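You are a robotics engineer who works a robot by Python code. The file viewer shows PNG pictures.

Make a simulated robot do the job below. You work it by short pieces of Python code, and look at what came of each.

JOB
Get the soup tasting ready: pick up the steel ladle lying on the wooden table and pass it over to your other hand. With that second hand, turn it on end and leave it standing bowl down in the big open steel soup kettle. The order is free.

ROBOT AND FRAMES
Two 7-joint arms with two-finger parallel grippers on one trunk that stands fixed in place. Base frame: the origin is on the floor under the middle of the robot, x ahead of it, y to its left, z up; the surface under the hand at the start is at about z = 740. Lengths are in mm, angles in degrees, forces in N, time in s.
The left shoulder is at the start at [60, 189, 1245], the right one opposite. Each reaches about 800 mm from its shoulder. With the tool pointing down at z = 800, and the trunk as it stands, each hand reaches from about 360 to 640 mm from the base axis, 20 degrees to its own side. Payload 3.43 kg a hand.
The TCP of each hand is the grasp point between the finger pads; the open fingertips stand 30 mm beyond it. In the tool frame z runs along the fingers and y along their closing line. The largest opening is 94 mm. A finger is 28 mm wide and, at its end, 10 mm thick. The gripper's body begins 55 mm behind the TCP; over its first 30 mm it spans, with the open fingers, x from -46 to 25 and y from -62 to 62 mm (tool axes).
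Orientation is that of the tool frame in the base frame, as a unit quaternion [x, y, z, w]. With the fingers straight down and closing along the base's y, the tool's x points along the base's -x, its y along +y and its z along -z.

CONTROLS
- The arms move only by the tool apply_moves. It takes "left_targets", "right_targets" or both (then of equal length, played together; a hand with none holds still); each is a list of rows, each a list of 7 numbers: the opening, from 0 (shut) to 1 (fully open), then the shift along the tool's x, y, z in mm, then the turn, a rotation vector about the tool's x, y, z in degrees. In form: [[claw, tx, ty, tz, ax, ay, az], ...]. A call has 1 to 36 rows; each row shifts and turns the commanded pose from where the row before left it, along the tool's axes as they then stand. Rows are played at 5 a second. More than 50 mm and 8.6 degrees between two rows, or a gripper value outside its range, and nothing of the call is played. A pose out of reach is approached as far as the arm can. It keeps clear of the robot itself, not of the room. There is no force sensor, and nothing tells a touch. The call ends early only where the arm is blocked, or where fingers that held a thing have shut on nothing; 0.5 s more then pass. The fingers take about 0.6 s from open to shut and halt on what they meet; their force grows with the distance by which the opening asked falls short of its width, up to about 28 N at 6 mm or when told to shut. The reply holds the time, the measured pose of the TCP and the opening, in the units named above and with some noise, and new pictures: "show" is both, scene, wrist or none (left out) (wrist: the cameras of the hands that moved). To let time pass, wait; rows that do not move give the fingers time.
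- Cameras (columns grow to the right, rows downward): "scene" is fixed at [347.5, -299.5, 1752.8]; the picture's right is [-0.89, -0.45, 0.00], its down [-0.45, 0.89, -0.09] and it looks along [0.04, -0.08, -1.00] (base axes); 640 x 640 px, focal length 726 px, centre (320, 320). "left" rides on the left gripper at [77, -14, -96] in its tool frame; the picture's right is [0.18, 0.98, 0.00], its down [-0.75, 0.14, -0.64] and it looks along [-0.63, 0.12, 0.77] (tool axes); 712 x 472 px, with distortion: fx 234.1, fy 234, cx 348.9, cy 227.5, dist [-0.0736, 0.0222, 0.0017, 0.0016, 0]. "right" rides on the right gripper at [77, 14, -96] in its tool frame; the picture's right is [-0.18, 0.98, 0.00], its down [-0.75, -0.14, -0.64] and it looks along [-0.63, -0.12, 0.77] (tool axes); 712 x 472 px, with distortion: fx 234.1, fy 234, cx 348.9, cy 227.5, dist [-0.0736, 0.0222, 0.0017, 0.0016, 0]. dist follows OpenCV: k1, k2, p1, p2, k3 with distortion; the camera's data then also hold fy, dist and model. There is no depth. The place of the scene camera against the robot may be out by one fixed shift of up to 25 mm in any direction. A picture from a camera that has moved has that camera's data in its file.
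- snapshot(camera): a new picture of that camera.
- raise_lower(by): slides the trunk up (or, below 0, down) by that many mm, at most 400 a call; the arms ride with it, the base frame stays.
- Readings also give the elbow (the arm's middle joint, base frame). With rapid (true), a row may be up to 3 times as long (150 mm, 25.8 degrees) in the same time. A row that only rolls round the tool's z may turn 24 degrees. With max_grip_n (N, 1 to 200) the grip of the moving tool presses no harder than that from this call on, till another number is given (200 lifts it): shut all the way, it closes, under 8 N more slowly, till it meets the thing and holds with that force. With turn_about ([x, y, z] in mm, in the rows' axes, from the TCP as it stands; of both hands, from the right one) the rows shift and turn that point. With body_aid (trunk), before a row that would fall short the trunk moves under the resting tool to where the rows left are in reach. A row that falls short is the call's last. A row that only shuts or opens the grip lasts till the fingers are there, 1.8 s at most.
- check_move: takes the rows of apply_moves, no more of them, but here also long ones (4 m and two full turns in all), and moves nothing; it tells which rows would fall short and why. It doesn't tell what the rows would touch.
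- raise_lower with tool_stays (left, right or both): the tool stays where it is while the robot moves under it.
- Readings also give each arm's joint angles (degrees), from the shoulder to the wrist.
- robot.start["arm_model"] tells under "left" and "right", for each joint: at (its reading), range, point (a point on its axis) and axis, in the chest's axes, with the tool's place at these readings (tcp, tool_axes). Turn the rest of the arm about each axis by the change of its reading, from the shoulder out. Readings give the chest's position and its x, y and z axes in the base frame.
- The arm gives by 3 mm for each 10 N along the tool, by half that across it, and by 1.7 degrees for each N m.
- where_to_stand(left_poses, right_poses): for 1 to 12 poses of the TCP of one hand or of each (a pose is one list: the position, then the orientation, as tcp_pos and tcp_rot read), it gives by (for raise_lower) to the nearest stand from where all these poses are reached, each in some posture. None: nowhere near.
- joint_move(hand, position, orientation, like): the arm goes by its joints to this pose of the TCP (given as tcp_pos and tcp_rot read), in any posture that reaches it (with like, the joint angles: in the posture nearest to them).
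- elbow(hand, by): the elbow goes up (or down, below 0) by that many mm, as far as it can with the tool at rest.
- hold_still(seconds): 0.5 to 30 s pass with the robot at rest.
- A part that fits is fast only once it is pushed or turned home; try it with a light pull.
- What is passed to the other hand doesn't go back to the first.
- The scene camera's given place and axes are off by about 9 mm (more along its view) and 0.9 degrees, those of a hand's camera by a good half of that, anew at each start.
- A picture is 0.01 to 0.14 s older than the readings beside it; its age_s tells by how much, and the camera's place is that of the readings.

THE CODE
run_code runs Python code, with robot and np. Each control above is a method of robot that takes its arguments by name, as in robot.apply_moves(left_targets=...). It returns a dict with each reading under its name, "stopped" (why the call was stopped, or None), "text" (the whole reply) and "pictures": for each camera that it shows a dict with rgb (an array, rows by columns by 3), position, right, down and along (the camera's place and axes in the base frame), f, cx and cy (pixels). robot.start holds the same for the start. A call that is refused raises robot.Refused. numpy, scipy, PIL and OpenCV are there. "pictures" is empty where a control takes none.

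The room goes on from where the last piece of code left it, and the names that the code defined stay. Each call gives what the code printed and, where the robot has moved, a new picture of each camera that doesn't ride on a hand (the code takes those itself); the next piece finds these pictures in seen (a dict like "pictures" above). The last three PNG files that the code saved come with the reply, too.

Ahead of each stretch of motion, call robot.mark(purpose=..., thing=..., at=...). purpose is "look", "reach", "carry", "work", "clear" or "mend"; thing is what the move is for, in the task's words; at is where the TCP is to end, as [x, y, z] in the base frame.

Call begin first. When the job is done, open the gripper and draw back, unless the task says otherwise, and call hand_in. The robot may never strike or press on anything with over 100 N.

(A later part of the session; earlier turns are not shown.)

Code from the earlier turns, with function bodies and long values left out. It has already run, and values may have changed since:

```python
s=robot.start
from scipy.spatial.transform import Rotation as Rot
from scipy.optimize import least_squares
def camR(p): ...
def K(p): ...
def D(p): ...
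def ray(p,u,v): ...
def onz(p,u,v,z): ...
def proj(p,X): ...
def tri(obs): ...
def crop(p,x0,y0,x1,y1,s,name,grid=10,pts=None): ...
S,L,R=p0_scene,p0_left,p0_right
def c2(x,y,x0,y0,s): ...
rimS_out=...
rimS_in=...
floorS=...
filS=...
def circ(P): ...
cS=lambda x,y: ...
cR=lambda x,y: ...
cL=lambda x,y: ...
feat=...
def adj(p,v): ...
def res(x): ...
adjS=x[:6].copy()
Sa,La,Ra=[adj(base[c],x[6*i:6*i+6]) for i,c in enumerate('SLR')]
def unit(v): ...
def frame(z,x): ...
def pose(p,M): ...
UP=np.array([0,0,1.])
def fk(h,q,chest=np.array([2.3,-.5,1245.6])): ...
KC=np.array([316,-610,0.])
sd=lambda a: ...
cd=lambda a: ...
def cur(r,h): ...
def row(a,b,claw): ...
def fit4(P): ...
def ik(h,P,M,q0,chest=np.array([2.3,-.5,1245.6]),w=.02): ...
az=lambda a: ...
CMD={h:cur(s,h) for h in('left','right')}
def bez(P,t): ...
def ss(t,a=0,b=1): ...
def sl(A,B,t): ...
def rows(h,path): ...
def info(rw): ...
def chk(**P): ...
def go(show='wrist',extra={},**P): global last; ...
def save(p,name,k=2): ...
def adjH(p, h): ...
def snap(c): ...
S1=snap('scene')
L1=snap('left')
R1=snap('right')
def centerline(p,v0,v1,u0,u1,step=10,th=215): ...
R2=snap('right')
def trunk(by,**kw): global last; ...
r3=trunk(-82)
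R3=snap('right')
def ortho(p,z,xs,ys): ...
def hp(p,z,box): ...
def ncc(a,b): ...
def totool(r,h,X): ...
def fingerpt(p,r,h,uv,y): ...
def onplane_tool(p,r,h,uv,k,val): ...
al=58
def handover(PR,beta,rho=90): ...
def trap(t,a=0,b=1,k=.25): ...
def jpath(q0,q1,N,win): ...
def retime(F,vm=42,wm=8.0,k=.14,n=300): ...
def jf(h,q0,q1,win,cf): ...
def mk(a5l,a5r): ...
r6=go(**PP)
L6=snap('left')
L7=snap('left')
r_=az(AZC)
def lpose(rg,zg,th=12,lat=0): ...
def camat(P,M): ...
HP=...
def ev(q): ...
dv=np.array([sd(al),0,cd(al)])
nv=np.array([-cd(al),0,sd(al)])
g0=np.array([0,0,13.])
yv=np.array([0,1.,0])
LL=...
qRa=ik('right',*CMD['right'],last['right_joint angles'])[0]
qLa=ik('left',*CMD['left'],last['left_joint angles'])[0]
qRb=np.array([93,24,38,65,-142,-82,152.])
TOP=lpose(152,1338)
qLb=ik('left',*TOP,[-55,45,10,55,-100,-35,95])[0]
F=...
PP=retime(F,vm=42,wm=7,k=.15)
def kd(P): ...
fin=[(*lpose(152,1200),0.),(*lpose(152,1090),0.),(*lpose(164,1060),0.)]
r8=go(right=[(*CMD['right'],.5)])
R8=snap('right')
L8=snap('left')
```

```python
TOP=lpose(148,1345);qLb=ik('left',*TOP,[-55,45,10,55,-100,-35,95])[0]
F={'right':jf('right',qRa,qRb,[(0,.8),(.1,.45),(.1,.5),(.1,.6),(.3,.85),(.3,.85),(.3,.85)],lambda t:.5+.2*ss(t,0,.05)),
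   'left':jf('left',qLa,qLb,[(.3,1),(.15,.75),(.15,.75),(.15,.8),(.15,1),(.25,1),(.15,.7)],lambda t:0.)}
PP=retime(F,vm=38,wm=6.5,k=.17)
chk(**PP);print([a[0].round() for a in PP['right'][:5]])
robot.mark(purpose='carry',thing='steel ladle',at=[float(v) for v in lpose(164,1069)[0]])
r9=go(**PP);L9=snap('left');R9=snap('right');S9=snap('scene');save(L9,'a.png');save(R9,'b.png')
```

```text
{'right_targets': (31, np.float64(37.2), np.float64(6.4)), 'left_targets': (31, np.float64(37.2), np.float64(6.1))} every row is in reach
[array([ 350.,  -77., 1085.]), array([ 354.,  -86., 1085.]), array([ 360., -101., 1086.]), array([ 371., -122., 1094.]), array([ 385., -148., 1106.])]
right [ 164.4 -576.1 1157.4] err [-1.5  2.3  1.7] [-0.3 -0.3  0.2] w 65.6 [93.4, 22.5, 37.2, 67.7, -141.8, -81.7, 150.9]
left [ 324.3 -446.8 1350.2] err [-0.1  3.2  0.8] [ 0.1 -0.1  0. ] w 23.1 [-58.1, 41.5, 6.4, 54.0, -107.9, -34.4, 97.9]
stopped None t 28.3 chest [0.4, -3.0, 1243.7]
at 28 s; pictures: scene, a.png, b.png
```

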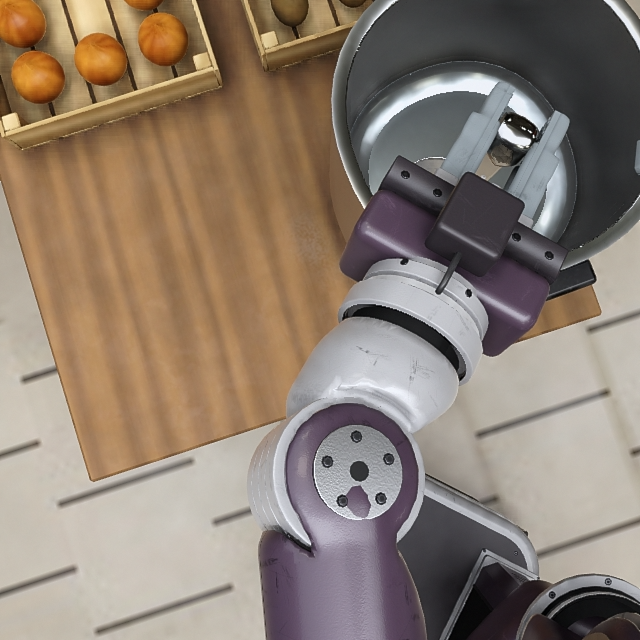

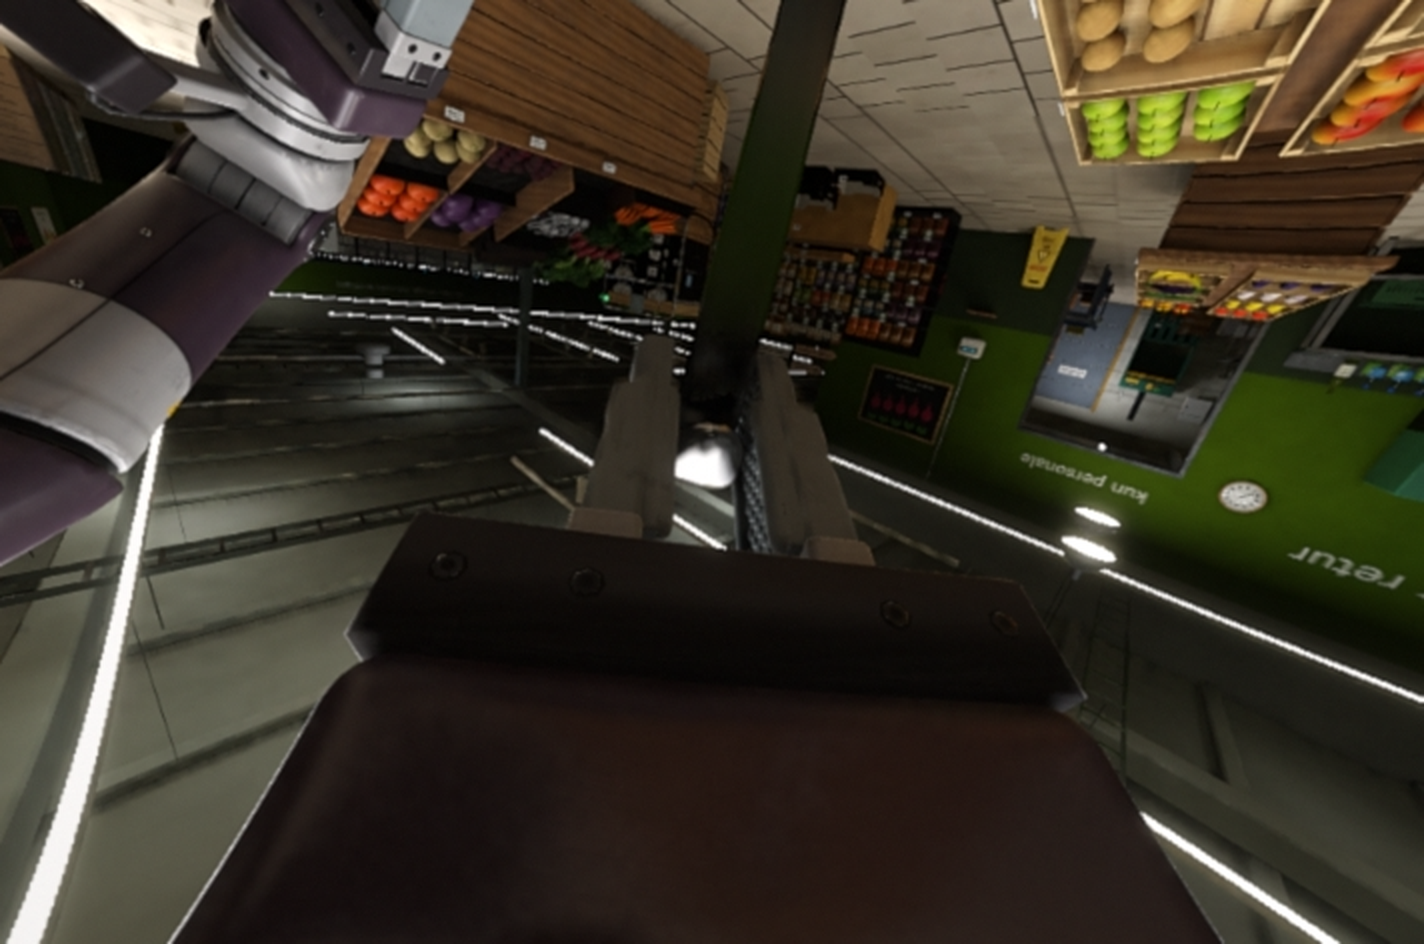

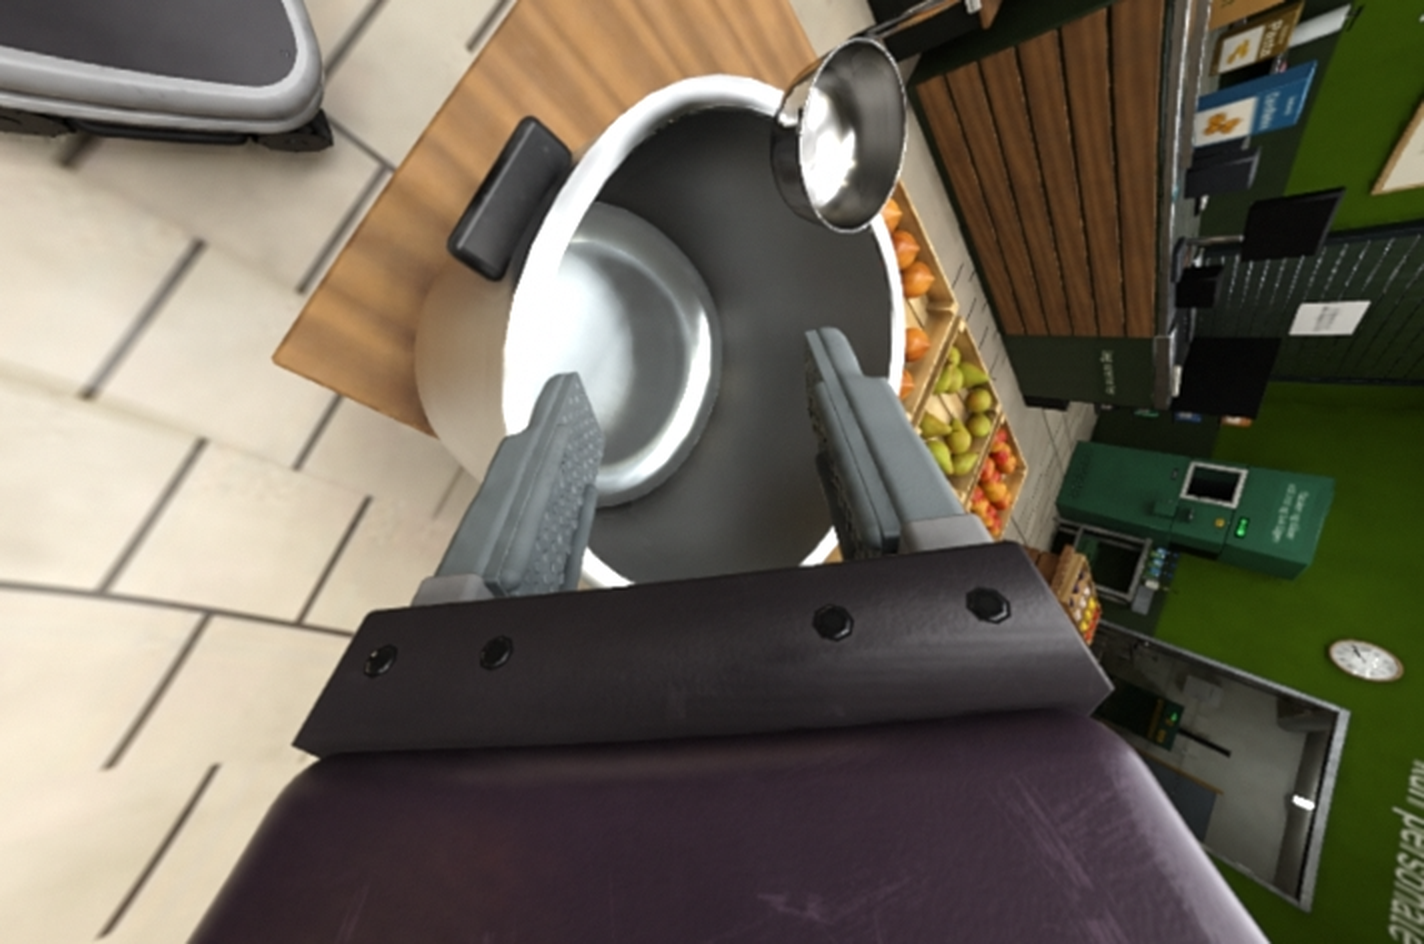

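```python
pL,mL=cur(r9,'left')
def ring(r,z,k=.016): return [KC+az(t)*r*(1+k*cd(4*t))+UP*z for t in range(0,360,10)]
crop(R9,360,0,500,130,9,'a.png',10,proj(R9,pL+LL@mL.T))
crop(R9,230,20,470,300,5,'b.png',10,proj(R9,ring(156.3,1035)+ring(171.5,1035)+ring(150,820)+ring(118,798)))
crop(S9,380,60,600,260,6,'c.png',10,proj(S9,pL+LL@mL.T))
```

```text
at 28 s; pictures: a.png, b.png, c.png
```

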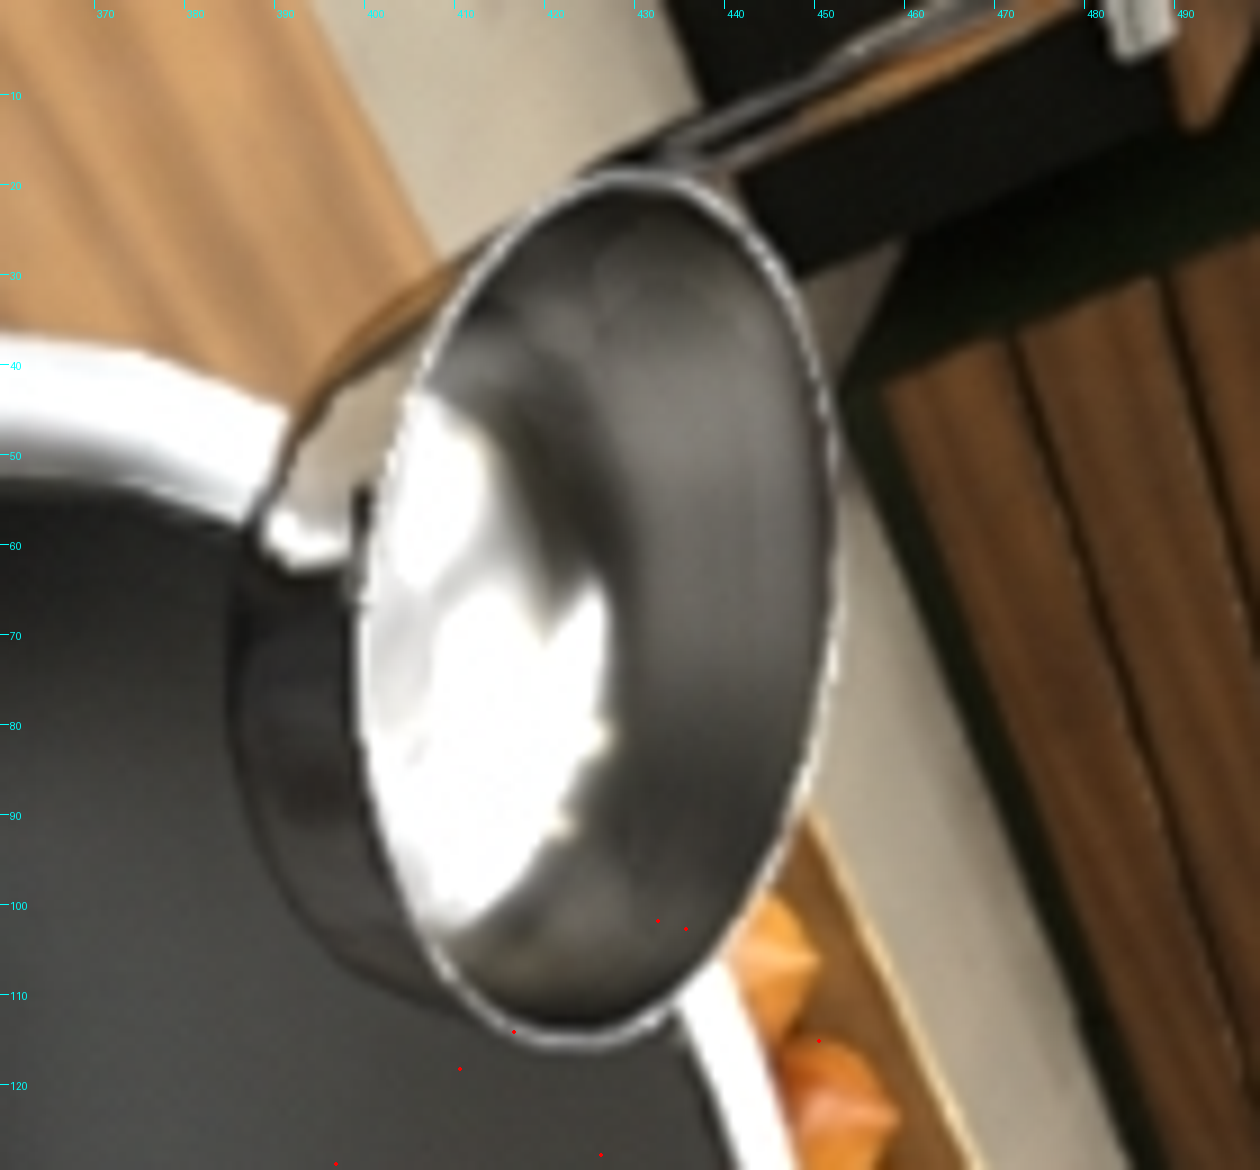

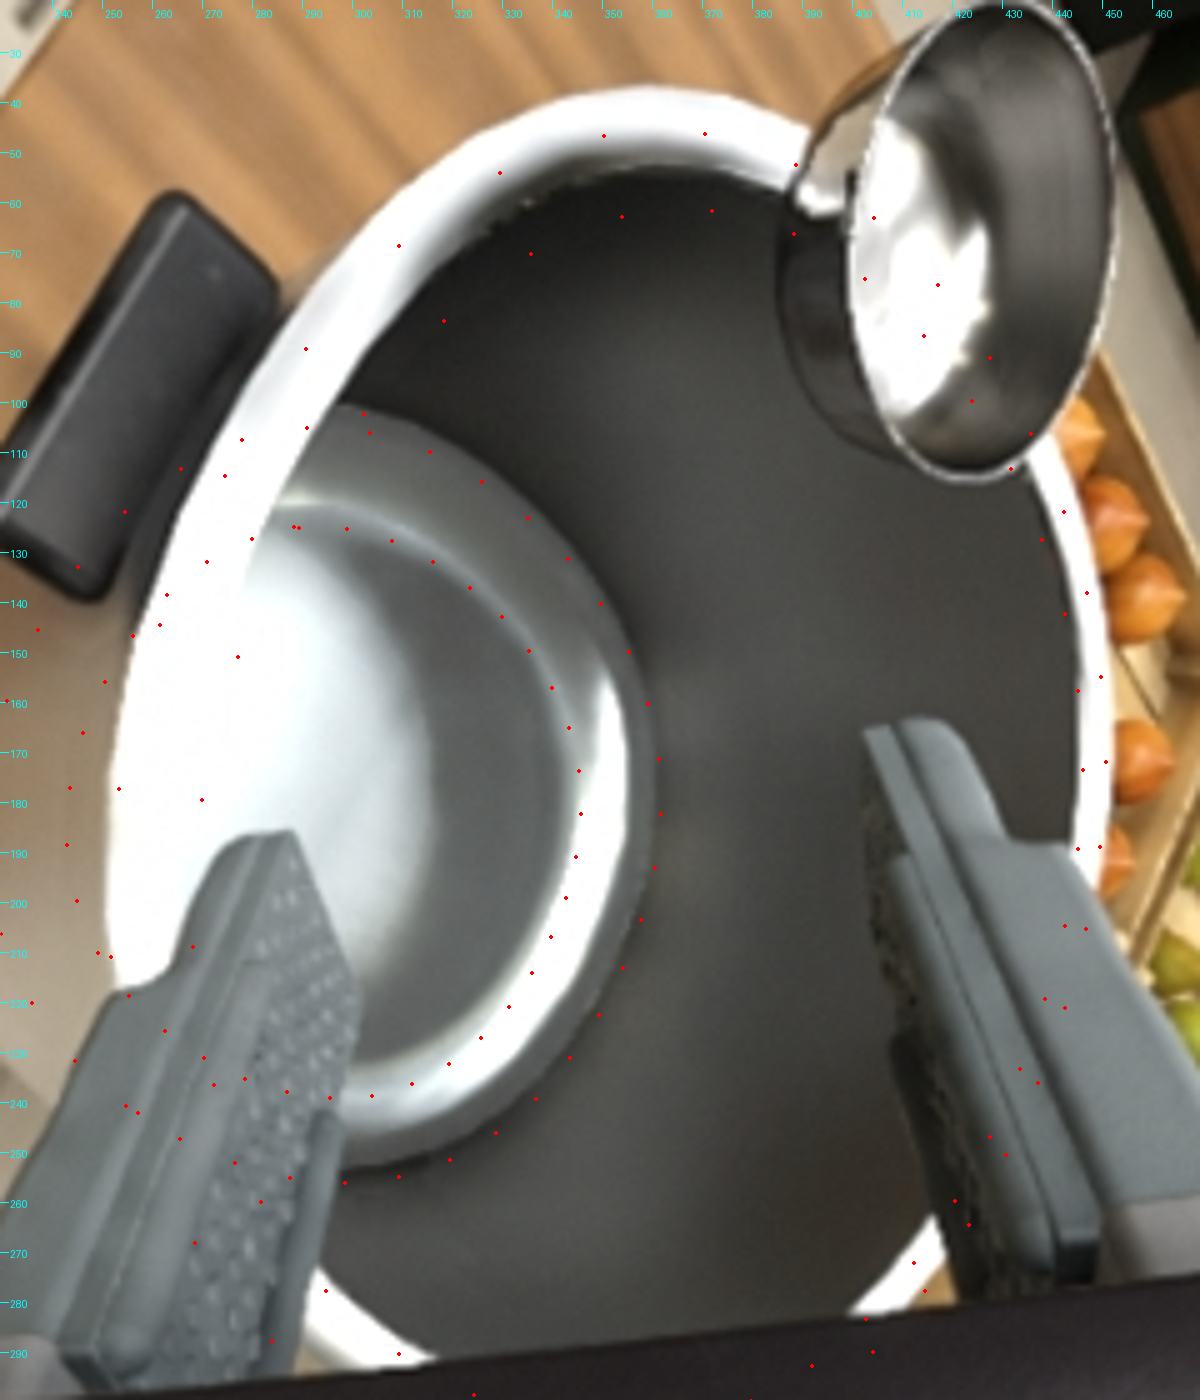

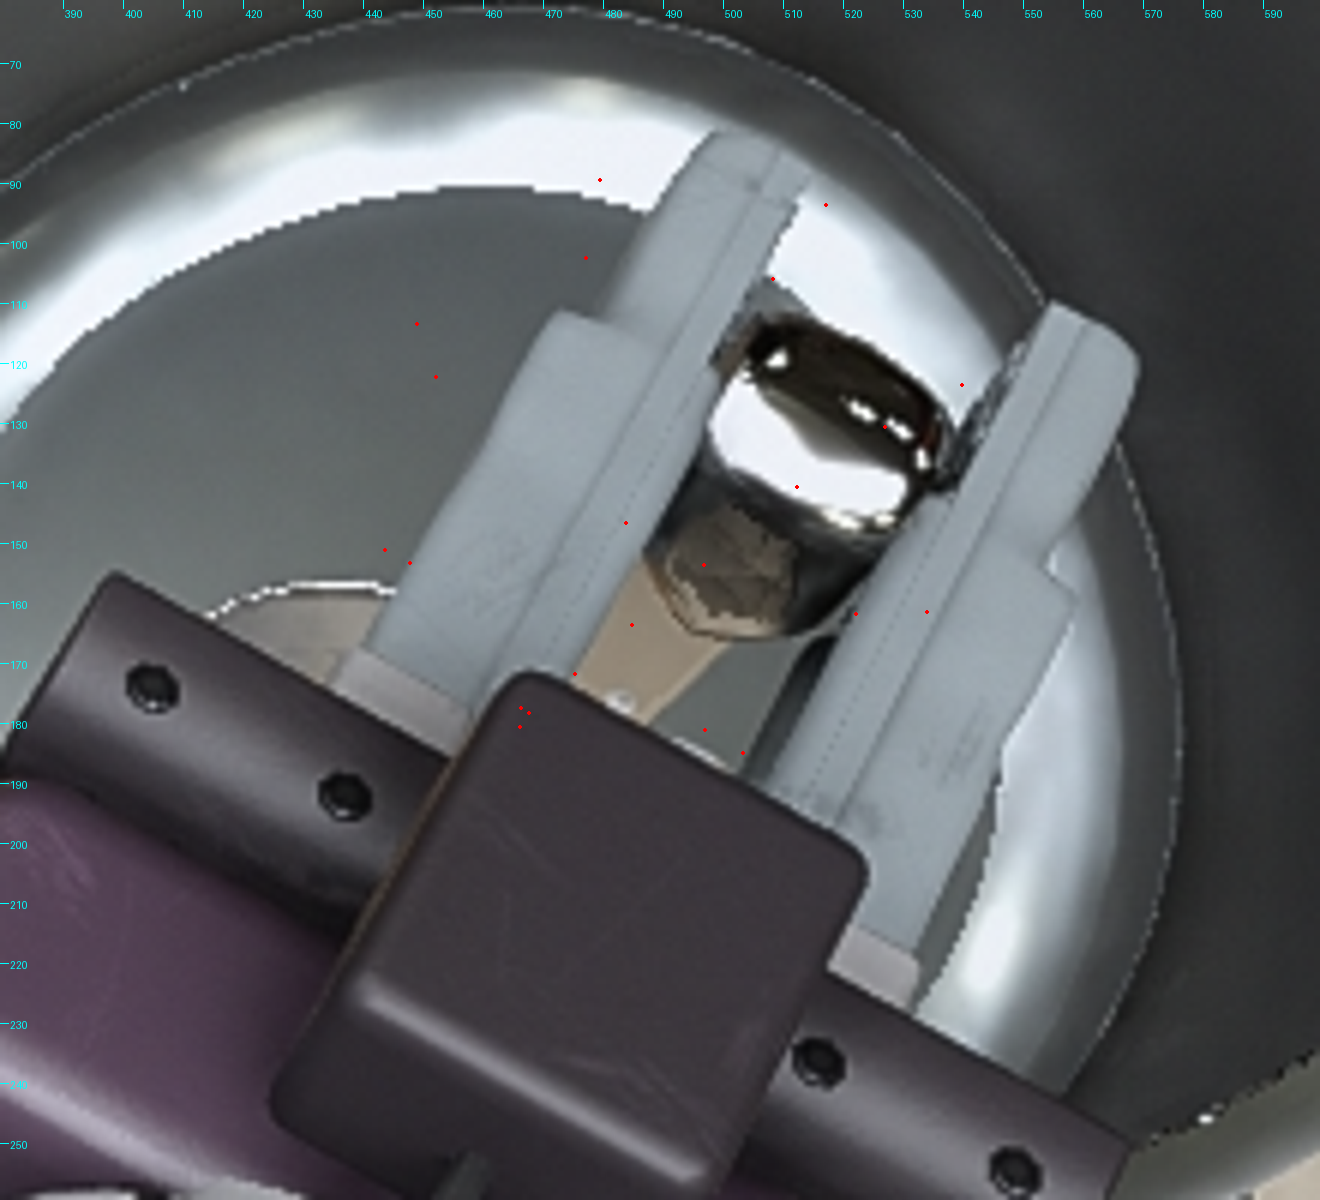

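```python
crop(R9,0,0,300,240,4,'a.png',20)
ca=lambda x,y:c2(x,y,360,0,9);cb=lambda x,y:c2(x,y,230,20,5);cc=lambda x,y:c2(x,y,380,60,6)
bowlR=[ca(*q) for q in [(630,176),(720,200),(790,290),(830,420),(838,600),(815,770),(755,910),(670,1015),(575,1043),(490,1018),(420,935),(372,780),(362,640),(385,480),(440,330),(530,215)]]
bowlS=[cc(*q) for q in [(212,615),(270,590),(330,583),(392,592),(678,740),(722,765)]]
rim9_out=[cb(*q) for q in [(810,130),(740,97),(650,86),(550,100),(450,152),(350,240),(270,350),(200,475),(140,630),(110,790),(106,920),(1055,425),(1100,550),(1114,700),(1106,870),(945,1255),(900,1305)]]
rim9_in=[cb(*q) for q in [(780,185),(700,165),(610,170),(520,205),(440,270),(360,365),(290,480),(1030,478),(1068,570),(1080,700),(1072,835),(932,1215),(850,1310)]]
fil9=[cb(*q) for q in [(345,402),(430,428),(510,485),(580,565),(635,670),(657,780),(645,890),(595,1005),(520,1095),(440,1145),(350,1166)]]
floor9=[cb(*q) for q in [(290,507),(370,515),(440,552),(510,630),(555,730),(566,820),(548,910),(505,985),(440,1040),(360,1068)]]
for z in (1030,1035,1040): print(z,fit4([onz(R9,*q,z) for q in rim9_out]),fit4([onz(R9,*q,z) for q in rim9_in]))
for z in (790,800,810,820,830): print(z,circ([onz(R9,*q,z) for q in fil9])[:2],circ([onz(R9,*q,z) for q in floor9])[:2])
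def fitbowl(obs,c0,r0=42.):
    def f(x):
        n=unit([x[3],x[4],1]);out=[(x[5]-r0)/1.]
        for p,uv in obs:
            o,d=ray(p,*uv);X=o+d*((x[:3]-o)@n)/(d@n);out.append(np.linalg.norm(X-x[:3])-x[5])
        return out
    so=least_squares(f,[*c0,0,0,r0]);return so.x[:3],np.degrees(np.arctan(so.x[3:5])),so.x[5],np.abs(so.fun).max()
print(fitbowl([(R9,q) for q in bowlR],[330,-495,1100]))
print(fitbowl([(R9,q) for q in bowlR]+[(S9,q) for q in bowlS],[330,-495,1100]))
print('tips',onplane_tool(S9,r9,'left',cc(1050,302),0,-13),onplane_tool(S9,r9,'left',cc(818,170),0,-13))
print('spot',tri([(R9,*cb(214,272)),(Ra,132.5,160.3)]),tri([(R9,*cb(214,272)),(Sa,531.3,290.3)]))
print('corner',onz(R9,136.5,179.5,739),onz(Sa,601,313.5,739),'T',onz(R9,195,84,0))
print(fk('right',r9['right_joint angles'],np.array(r9['chest position']))[0],r9['right_tcp_pos'],r9['chest axes'])
```

```text
1030 (array([ 326.5, -603.7,  178.1,    1.1,   -0.3]), np.float64(2.9)) (array([ 321.9, -601.8,  158.6,    1.8,    1.2]), np.float64(2.4))
1035 (array([ 321.2, -602. ,  174.1,    1.1,   -0.3]), np.float64(2.8)) (array([ 316.7, -600.1,  155. ,    1.8,    1.2]), np.float64(2.4))
1040 (array([ 316. , -600.4,  170. ,    1.1,   -0.3]), np.float64(2.7)) (array([ 311.5, -598.5,  151.5,    1.8,    1.2]), np.float64(2.3))
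790 (array([ 328.3, -606.4]), np.float64(161.9)) (array([ 314.6, -601.3]), np.float64(118.9))
800 (array([ 323.2, -604.8]), np.float64(158.4)) (array([ 309.8, -599.8]), np.float64(116.4))
810 (array([ 318.1, -603.1]), np.float64(154.9)) (array([ 305. , -598.2]), np.float64(113.8))
820 (array([ 313. , -601.5]), np.float64(151.4)) (array([ 300.2, -596.7]), np.float64(111.2))
830 (array([ 307.9, -599.9]), np.float64(147.9)) (array([ 295.4, -595.2]), np.float64(108.6))
(array([ 329.3, -477. , 1099.1]), array([-3.3, -9.9]), np.float64(41.96868638633325), np.float64(0.647975884520001))
(array([ 325.9, -480.1, 1102.1]), array([ 1.6, -7.6]), np.float64(45.38348910463527), np.float64(6.88431682328568))
tips [-13.  -11.5  35. ] [-13.   13.2  35.2]
spot (array([ 203.4, -461.8, 1012.8]), [array([0.7, 0.1]), array([-0.3, -1.1])]) (array([ 204.7, -464.7, 1013.5]), [array([2.9, 3.2]), array([0.7, 3.6])])
corner [  49.8 -540.7  739. ] [  48.1 -548.7  739. ] T [ 307.5 -213.     0. ]
[ 162.1 -575.2 1160.4] [164.4, -576.1, 1157.4] [[1.0, 0.0, -0.0004], [0.0, 1.0, 0.0025], [0.0004, -0.0025, 1.0]]
at 28 s; pictures: a.png
```

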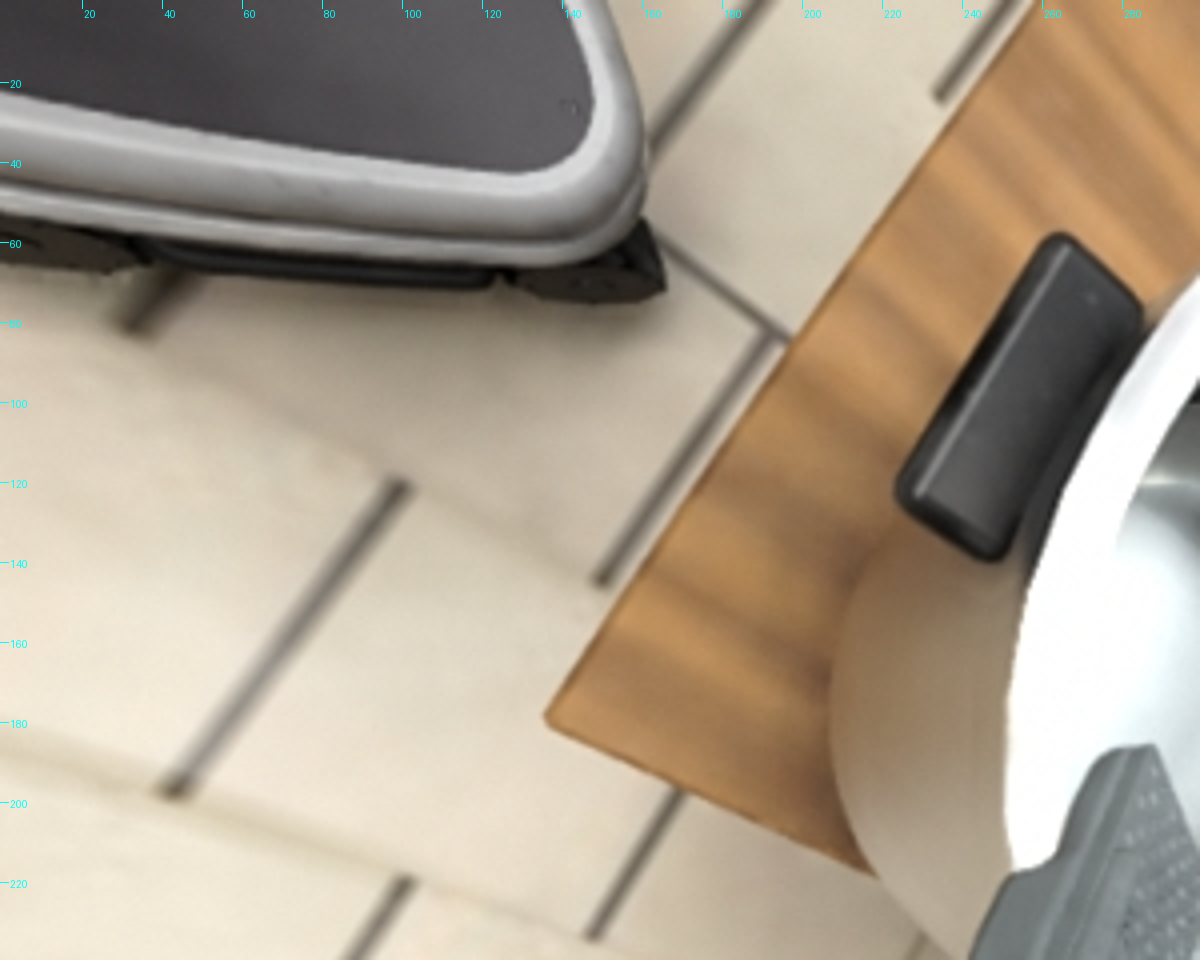

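```python
c9=lambda x,y:c2(x,y,0,0,4)
views={'S':S,'L':L,'R':R}
def raw(p,h):
    b,a={'left':(L,La),'right':(R,Ra)}[h];q=dict(p);Mp=camR(p)@camR(a).T@camR(b)
    q['position']=p['position']-Mp@camR(b).T@(a['position']-b['position']);q['right'],q['down'],q['along']=Mp.T;return q
views.update(R9=raw(R9,'right'),R1=raw(R1,'right'),R2=raw(R2,'right'),R3=raw(R3,'right'),L6=raw(L6,'left'))
f2=[(k,dict(o)) for k,o in feat]
f2[0][1]['R9']=c9(772,331);f2[3][1]['R9']=c9(938,99);f2[14][1]['R9']=cb(214,272);f2[15][1]['R9']=c9(570,107)
f2[8][1]['L6']=(581,237.5)
f2+=[('f',{'R':cR(57,75),'R9':c9(599,584)}),('t',{'S':(601,313.5),'R9':c9(544,719)}),('f',{'S':(477,435),'R9':c9(402,484)}),('f',{'S':(587,330.5),'R9':c9(173,793)}),
     ('t',{'R1':(601.5,230.5),'R2':(592.5,188.5),'R3':(662.5,238),'S':(22,149)})]
print([ (proj(Sa,onz(R9,*c9(402,484),0))),proj(Sa,onz(R9,*c9(173,793),0))])
X0=[tri([(views[c],*uv) for c,uv in o.items()])[0] for k,o in f2]
vn=[v for v in views if v!='S']
def adjl(p,v):
    q=dict(p);M=camR(p);q['position']=p['position']+M@v[:3];q['right'],q['down'],q['along']=(M@Rot.from_rotvec(np.radians(v[3:])).as_matrix()).T;return q
def unpack(x):
    cams={'S':adj(S,x[:6])}
    for i,v in enumerate(vn): cams[v]=adjl(views[v],x[6:12]*(v[0]=='L')+x[12:18]*(v[0]=='R')+x[30+6*i:36+6*i])
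    return cams
def tp(r,h,v): p,M=cur(r,h);return p+M@np.array(v,float)
def res2(x):
    cams=unpack(x);zt,kx,ky,zr,ri,ro,zf,rf,zl,rl,k4,gap=x[18:30];o_=30+6*len(vn);P=x[o_:].reshape(-1,3)
    r=list(x[:3]/14)+list(x[3:6]/.55)+list(x[6:9]/3)+list(x[9:12]/.3)+list(x[12:15]/3)+list(x[15:18]/.3)+[(zt-739)/2,(gap-1.2)/.5]+list((x[30:o_].reshape(-1,6)/[1.2,1.2,1.2,.15,.15,.15]).ravel())
    for (k,o),X in zip(f2,P):
        for c,uv in o.items(): r+=list((proj(cams[c],X)[0]-uv)/.7)
        if k=='f': r.append(X[2]/.5)
        if k=='t': r.append((X[2]-zt)/1.5)
    for c,pts,z,rr,sg in (('S',rimS_in,zr,ri,1.5),('S',rimS_out,zr,ro,1.5),('R9',rim9_in,zr,ri,3),('R9',rim9_out,zr,ro,3),('S',floorS,zf,rf,1.5),('S',filS,zl,rl,1.5),('R9',floor9,zf,rf,4),('R9',fil9,zl,rl,2.5)):
        d=np.array([onz(cams[c],*q,z)[:2] for q in pts])-[kx,ky];r+=list((np.hypot(*d.T)-rr*(1+k4*np.cos(4*np.arctan2(d[:,1],d[:,0]))))/sg)
    for c,X,uv,sg in (('S',tp(r9,'left',[-13,-11.55-gap,30]),cc(1050,302),2.5),('S',tp(r9,'left',[-13,11.55+gap,30]),cc(818,170),2.5)):
        r+=list((proj(cams[c],X)[0]-uv)/sg)
    for v,rr,h,sl_,L_ in (('R',s,'right',x[12:18],[(13,-47,(266.5,189.5)),(13,47,(426.3,160.5)),(-13,-47,(282.5,222))]),('R3',r3,'right',x[12:18],[(13,-22.4,(304.7,182.5)),(13,22.4,(383.5,168)),(-13,-22.4,(317,217))]),('L6',r6,'left',x[6:12],[(13,-25.5,(313,164)),(13,25.5,(399,180.5)),(-13,25.5,(388,213))])):
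        for a,b,uv in L_: r+=list((proj(adjl(views[v],sl_),tp(rr,h,[a,b+np.sign(b)*gap,30]))[0]-uv)/1.5)
    return np.array(r)
x0=np.r_[adjS,np.zeros(12),739,316,-604,1036,156,172,795,118,820,150,.016,1.2,np.zeros(6*len(vn)),np.ravel(X0)]
sol=least_squares(res2,x0,loss='soft_l1',max_nfev=12,x_scale='jac');x=sol.x
np.set_printoptions(precision=2);print(x[:18].reshape(3,6),x[18:30],sol.cost,x[30:30+6*len(vn)].reshape(-1,6));np.set_printoptions(precision=1)
C2=unpack(x);X2=x.copy()
print(fitbowl([(C2['R9'],q) for q in bowlR],[330,-495,1100]))
print(fitbowl([(C2['R9'],q) for q in bowlR]+[(C2['S'],q) for q in bowlS[:4]],[330,-495,1100]))
print('hook top',onz(C2['S'],*cc(830,420),1364))
```

```text
[array([[473.9, 437.5]]), array([[602.5, 394.9]])]
[[14.16  7.04 -9.43  0.39  0.52  0.37]
 [-0.05 -0.   -0.03  0.   -0.   -0.  ]
 [-0.    0.01  0.03 -0.   -0.    0.  ]] [ 738.97  316.   -604.03 1036.01  155.99  171.99  795.05  118.01  820.01
  150.01    0.02    1.2 ] 1314.2186083594563 [[-0.02 -0.01 -0.02  0.   -0.    0.  ]
 [-0.02  0.    0.   -0.   -0.    0.  ]
 [ 0.01  0.01  0.02 -0.    0.   -0.  ]
 [-0.01  0.01  0.01 -0.   -0.    0.  ]
 [-0.01  0.01  0.01 -0.   -0.    0.  ]
 [-0.01  0.01  0.01 -0.   -0.    0.  ]
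 [ 0.   -0.   -0.01  0.    0.   -0.  ]]
(array([ 327.9, -478.4, 1099.8]), array([ -3.4, -10. ]), np.float64(41.968686659435406), np.float64(0.647974061493251))
(array([ 337.1, -477.2, 1094.2]), array([-2.3, -8.9]), np.float64(44.560593643049714), np.float64(3.5474507281886076))
hook top [ 325.4 -458.1 1364. ]
at 28 s; pictures: none, as the robot has not moved
```

```python
del f2[-2];del X0[-2]
x0=np.r_[adjS,np.zeros(12),739,316,-604,1036,156,172,795,118,820,150,.016,1.2,np.zeros(6*len(vn)),np.ravel(X0)]
sol=least_squares(res2,x0,method='lm');x=sol.x
np.set_printoptions(precision=2);print(x[:18].reshape(3,6),x[18:30],sol.cost,len(sol.fun),np.abs(sol.fun).max(),x[30:30+6*len(vn)].reshape(-1,6));print(np.sqrt(np.diag(np.linalg.inv(sol.jac.T@sol.jac)))[18:30]);np.set_printoptions(precision=1)
C2=unpack(x);X2=x.copy()
print(fitbowl([(C2['R9'],q) for q in bowlR],[330,-495,1100]))
print(fitbowl([(C2['R9'],q) for q in bowlR]+[(C2['S'],q) for q in bowlS[:4]],[330,-495,1100]))
print(fitbowl([(C2['R9'],q) for q in bowlR]+[(C2['S'],q) for q in bowlS],[330,-495,1100]))
print('hook top',onz(C2['S'],*cc(830,420),1364))
Sb=C2['S'];a,b,c,d=onz(Sb,156.5,347,782),onz(Sb,220.5,354.5,782),onz(Sb,186,380,779),onz(Sb,224,159.5,748);print(np.linalg.norm(a-b),np.linalg.norm(c-d),np.linalg.norm((a+b)/2-d),np.linalg.norm((a+b)/2-c))
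```

```text
[[ 10.82   7.38 -13.93   0.5    0.13   0.06]
 [ -2.27   0.41   0.76  -0.31  -0.09   0.07]
 [  1.28  -0.83   3.5   -0.4   -0.11   0.22]] [ 738.97  316.26 -604.78 1038.17  154.17  169.14  798.24  117.35  822.37
  148.68    0.02    0.96] 45.29236207547471 319 2.183133560646828 [[ 0.11  0.59  0.02 -0.12  0.04  0.07]
 [ 0.34 -0.98 -0.02 -0.1   0.    0.07]
 [ 0.98  0.15  0.51  0.    0.03  0.03]
 [ 0.   -0.65  0.01  0.05 -0.   -0.06]
 [-0.36  0.06  0.41 -0.01 -0.06  0.  ]
 [ 0.36 -0.05 -0.51  0.    0.06 -0.01]
 [-0.36 -0.4   0.39  0.04 -0.07 -0.03]]
[1.32 0.88 1.25 1.59 0.77 0.83 2.79 0.72 2.66 0.99 0.   0.31]
(array([ 332.4, -481.6, 1097.8]), array([-3.4, -9.9]), np.float64(41.96868667848862), np.float64(0.6479737665786018))
(array([ 333.3, -481.2, 1097.1]), array([ -3.8, -10.1]), np.float64(41.87747637746407), np.float64(1.3470731467674))
(array([ 326.2, -483.6, 1102. ]), array([-0.9, -9.3]), np.float64(42.64494787118119), np.float64(4.955692935168017))
hook top [ 324.3 -454.6 1364. ]
85.06767619790746 310.35169507763476 272.42106083211206 38.68882668096823
at 28 s; pictures: none, as the robot has not moved
```

```python
KC=np.array([X2[19],X2[20],0]);adjS2=X2[:6]
def snap2(c):
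    p=robot.snapshot(camera=c)['pictures'][c]
    if c=='scene': return adj(p,adjS2)
    if c=='left': return adjl(p,X2[6:12])
    q=dict(C2['R9']);q['rgb']=p['rgb'];return q
def box(c,d0=0,d1=26,hw=13): return [c['position']+c['right']*a+c['down']*b-c['along']*d for a in(-hw,hw) for b in(-hw,hw) for d in(d0,d1)]+[c['position']]
crop(L1,130,160,230,230,9,'a.png',10,proj(L1,box(views['R1'])))
q=dict(C2['S']);q['rgb']=S1['rgb'];crop(q,130,310,200,390,9,'b.png',10,proj(q,box(views['R1'])))
pL,mL=cur(r9,'left');Lraw=raw(L9,'left');CB=totool(r9,'left',box(Lraw))
piv=totool(r9,'left',[324.3,-453.5,1358]);print('pivot',piv)
def ppose(P,T):
    M=frame(-UP*cd(T)-r_*sd(T),-UP);return np.array(P,float)-M@piv,M
PV0=CMD['left'][0]+CMD['left'][1]@piv;print(PV0)
for T in (76,80,84):
    PV1=np.array([311,-503.5,1098.5]);P,M=ppose(PV1,T);B=P+CB@M.T
    print(T,P,'cam r,z',np.c_[np.hypot(*(B-KC)[:,:2].T),B[:,2]].round().tolist(),ik('left',P,M,[-60,60,15,45,-80,-35,60]))
    chk(left=[(*ppose([311,-503.5,1340],76),0.),(P,M,0.),(*ppose([326,-432,1080],T),0.)])
```

```text
pivot [-9.6  0.4  3.6]
[ 324.4 -456.7 1357.3]
76 [ 310.9 -497.7 1090. ] cam r,z [[217.0, 1030.0], [240.0, 1018.0], [227.0, 1053.0], [251.0, 1041.0], [214.0, 1025.0], [238.0, 1014.0], [226.0, 1048.0], [249.0, 1037.0], [221.0, 1039.0]] (array([-62. ,  71.7,  18.4,  33.6, -62.5, -34.3,  49.6]), np.float64(0.0))
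{'left_targets': (3, np.float64(241.5), np.float64(6.0))} every row is in reach
80 [ 310.9 -498.3 1089.6] cam r,z [[212.0, 1022.0], [234.0, 1009.0], [224.0, 1044.0], [246.0, 1031.0], [209.0, 1017.0], [232.0, 1004.0], [222.0, 1039.0], [244.0, 1027.0], [216.0, 1031.0]] (array([-61.8,  73.2,  19.7,  31.5, -56.9, -37.5,  44.6]), np.float64(0.0))
{'left_targets': (3, np.float64(241.9), np.float64(6.0))} every row is in reach
84 [ 310.9 -498.9 1089.3] cam r,z [[206.0, 1015.0], [228.0, 1000.0], [220.0, 1036.0], [241.0, 1022.0], [203.0, 1010.0], [225.0, 996.0], [217.0, 1031.0], [239.0, 1017.0], [211.0, 1023.0]] (array([-61.8,  75.5,  19.8,  29.6, -52.2, -40.7,  40.8]), np.float64(0.0))
{'left_targets': (3, np.float64(242.2), np.float64(8.0))} every row is in reach
at 28 s; pictures: scene, a.png, b.png
```

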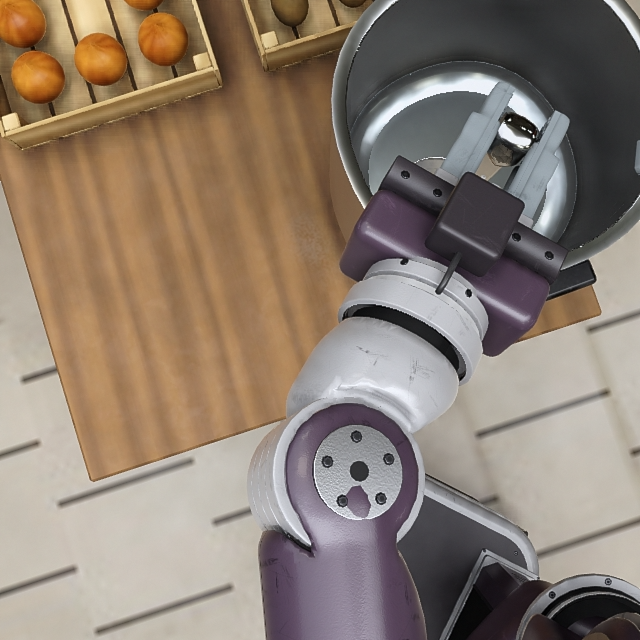

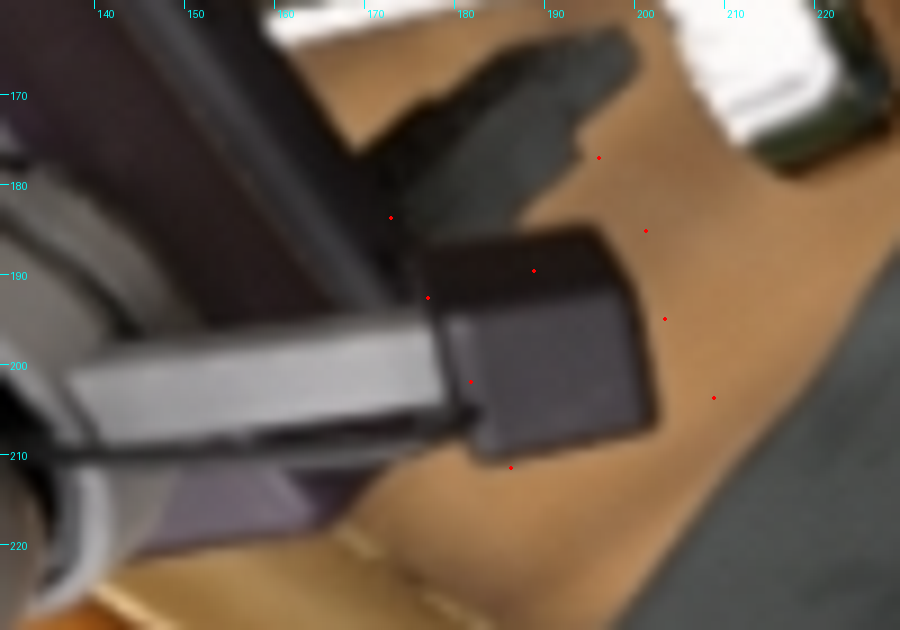

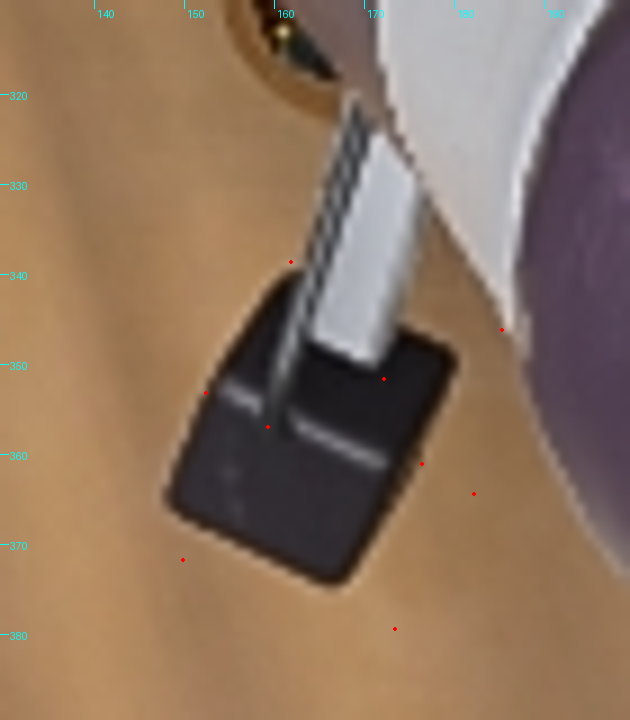

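```python
PV1=np.array([311.5,-508,1108.]);N=15
path=[(*ppose(bez([PV0,[314,-505,PV0[2]],[311.5,-510,1320],PV1],trap(i/N,k=.4)),70+4*ss(i/N)),0.) for i in range(1,N+1)]
print([(a[0]+a[1]@piv).round().tolist() for a in path])
chk(left=path)
r10=go(left=path);R10=snap2('right');S10=snap2('scene');L10=snap2('left')
crop(R10,230,0,470,260,5,'a.png',10);crop(S10,320,100,560,340,5,'b.png',10);save(L10,'c.png')
```

```text
[[324.0, -458.0, 1357.0], [323.0, -462.0, 1357.0], [322.0, -468.0, 1356.0], [320.0, -475.0, 1354.0], [318.0, -484.0, 1350.0], [316.0, -492.0, 1340.0], [315.0, -499.0, 1323.0], [313.0, -503.0, 1299.0], [313.0, -506.0, 1267.0], [312.0, -508.0, 1229.0], [312.0, -508.0, 1191.0], [312.0, -508.0, 1157.0], [312.0, -508.0, 1131.0], [312.0, -508.0, 1114.0], [312.0, -508.0, 1108.0]]
{'left_targets': (15, np.float64(38.1), np.float64(0.4))} every row is in reach
left [ 311.4 -500.  1100.2] err [-0.1  1.9  0.5] [-0.1 -0.2 -0.3] w 23.1 [-61.8, 66.3, 28.2, 24.6, -72.2, -31.7, 59.7]
stopped None t 31.9 chest [-0.3, -3.5, 1242.0]
at 32 s; pictures: scene, a.png, b.png, c.png
```

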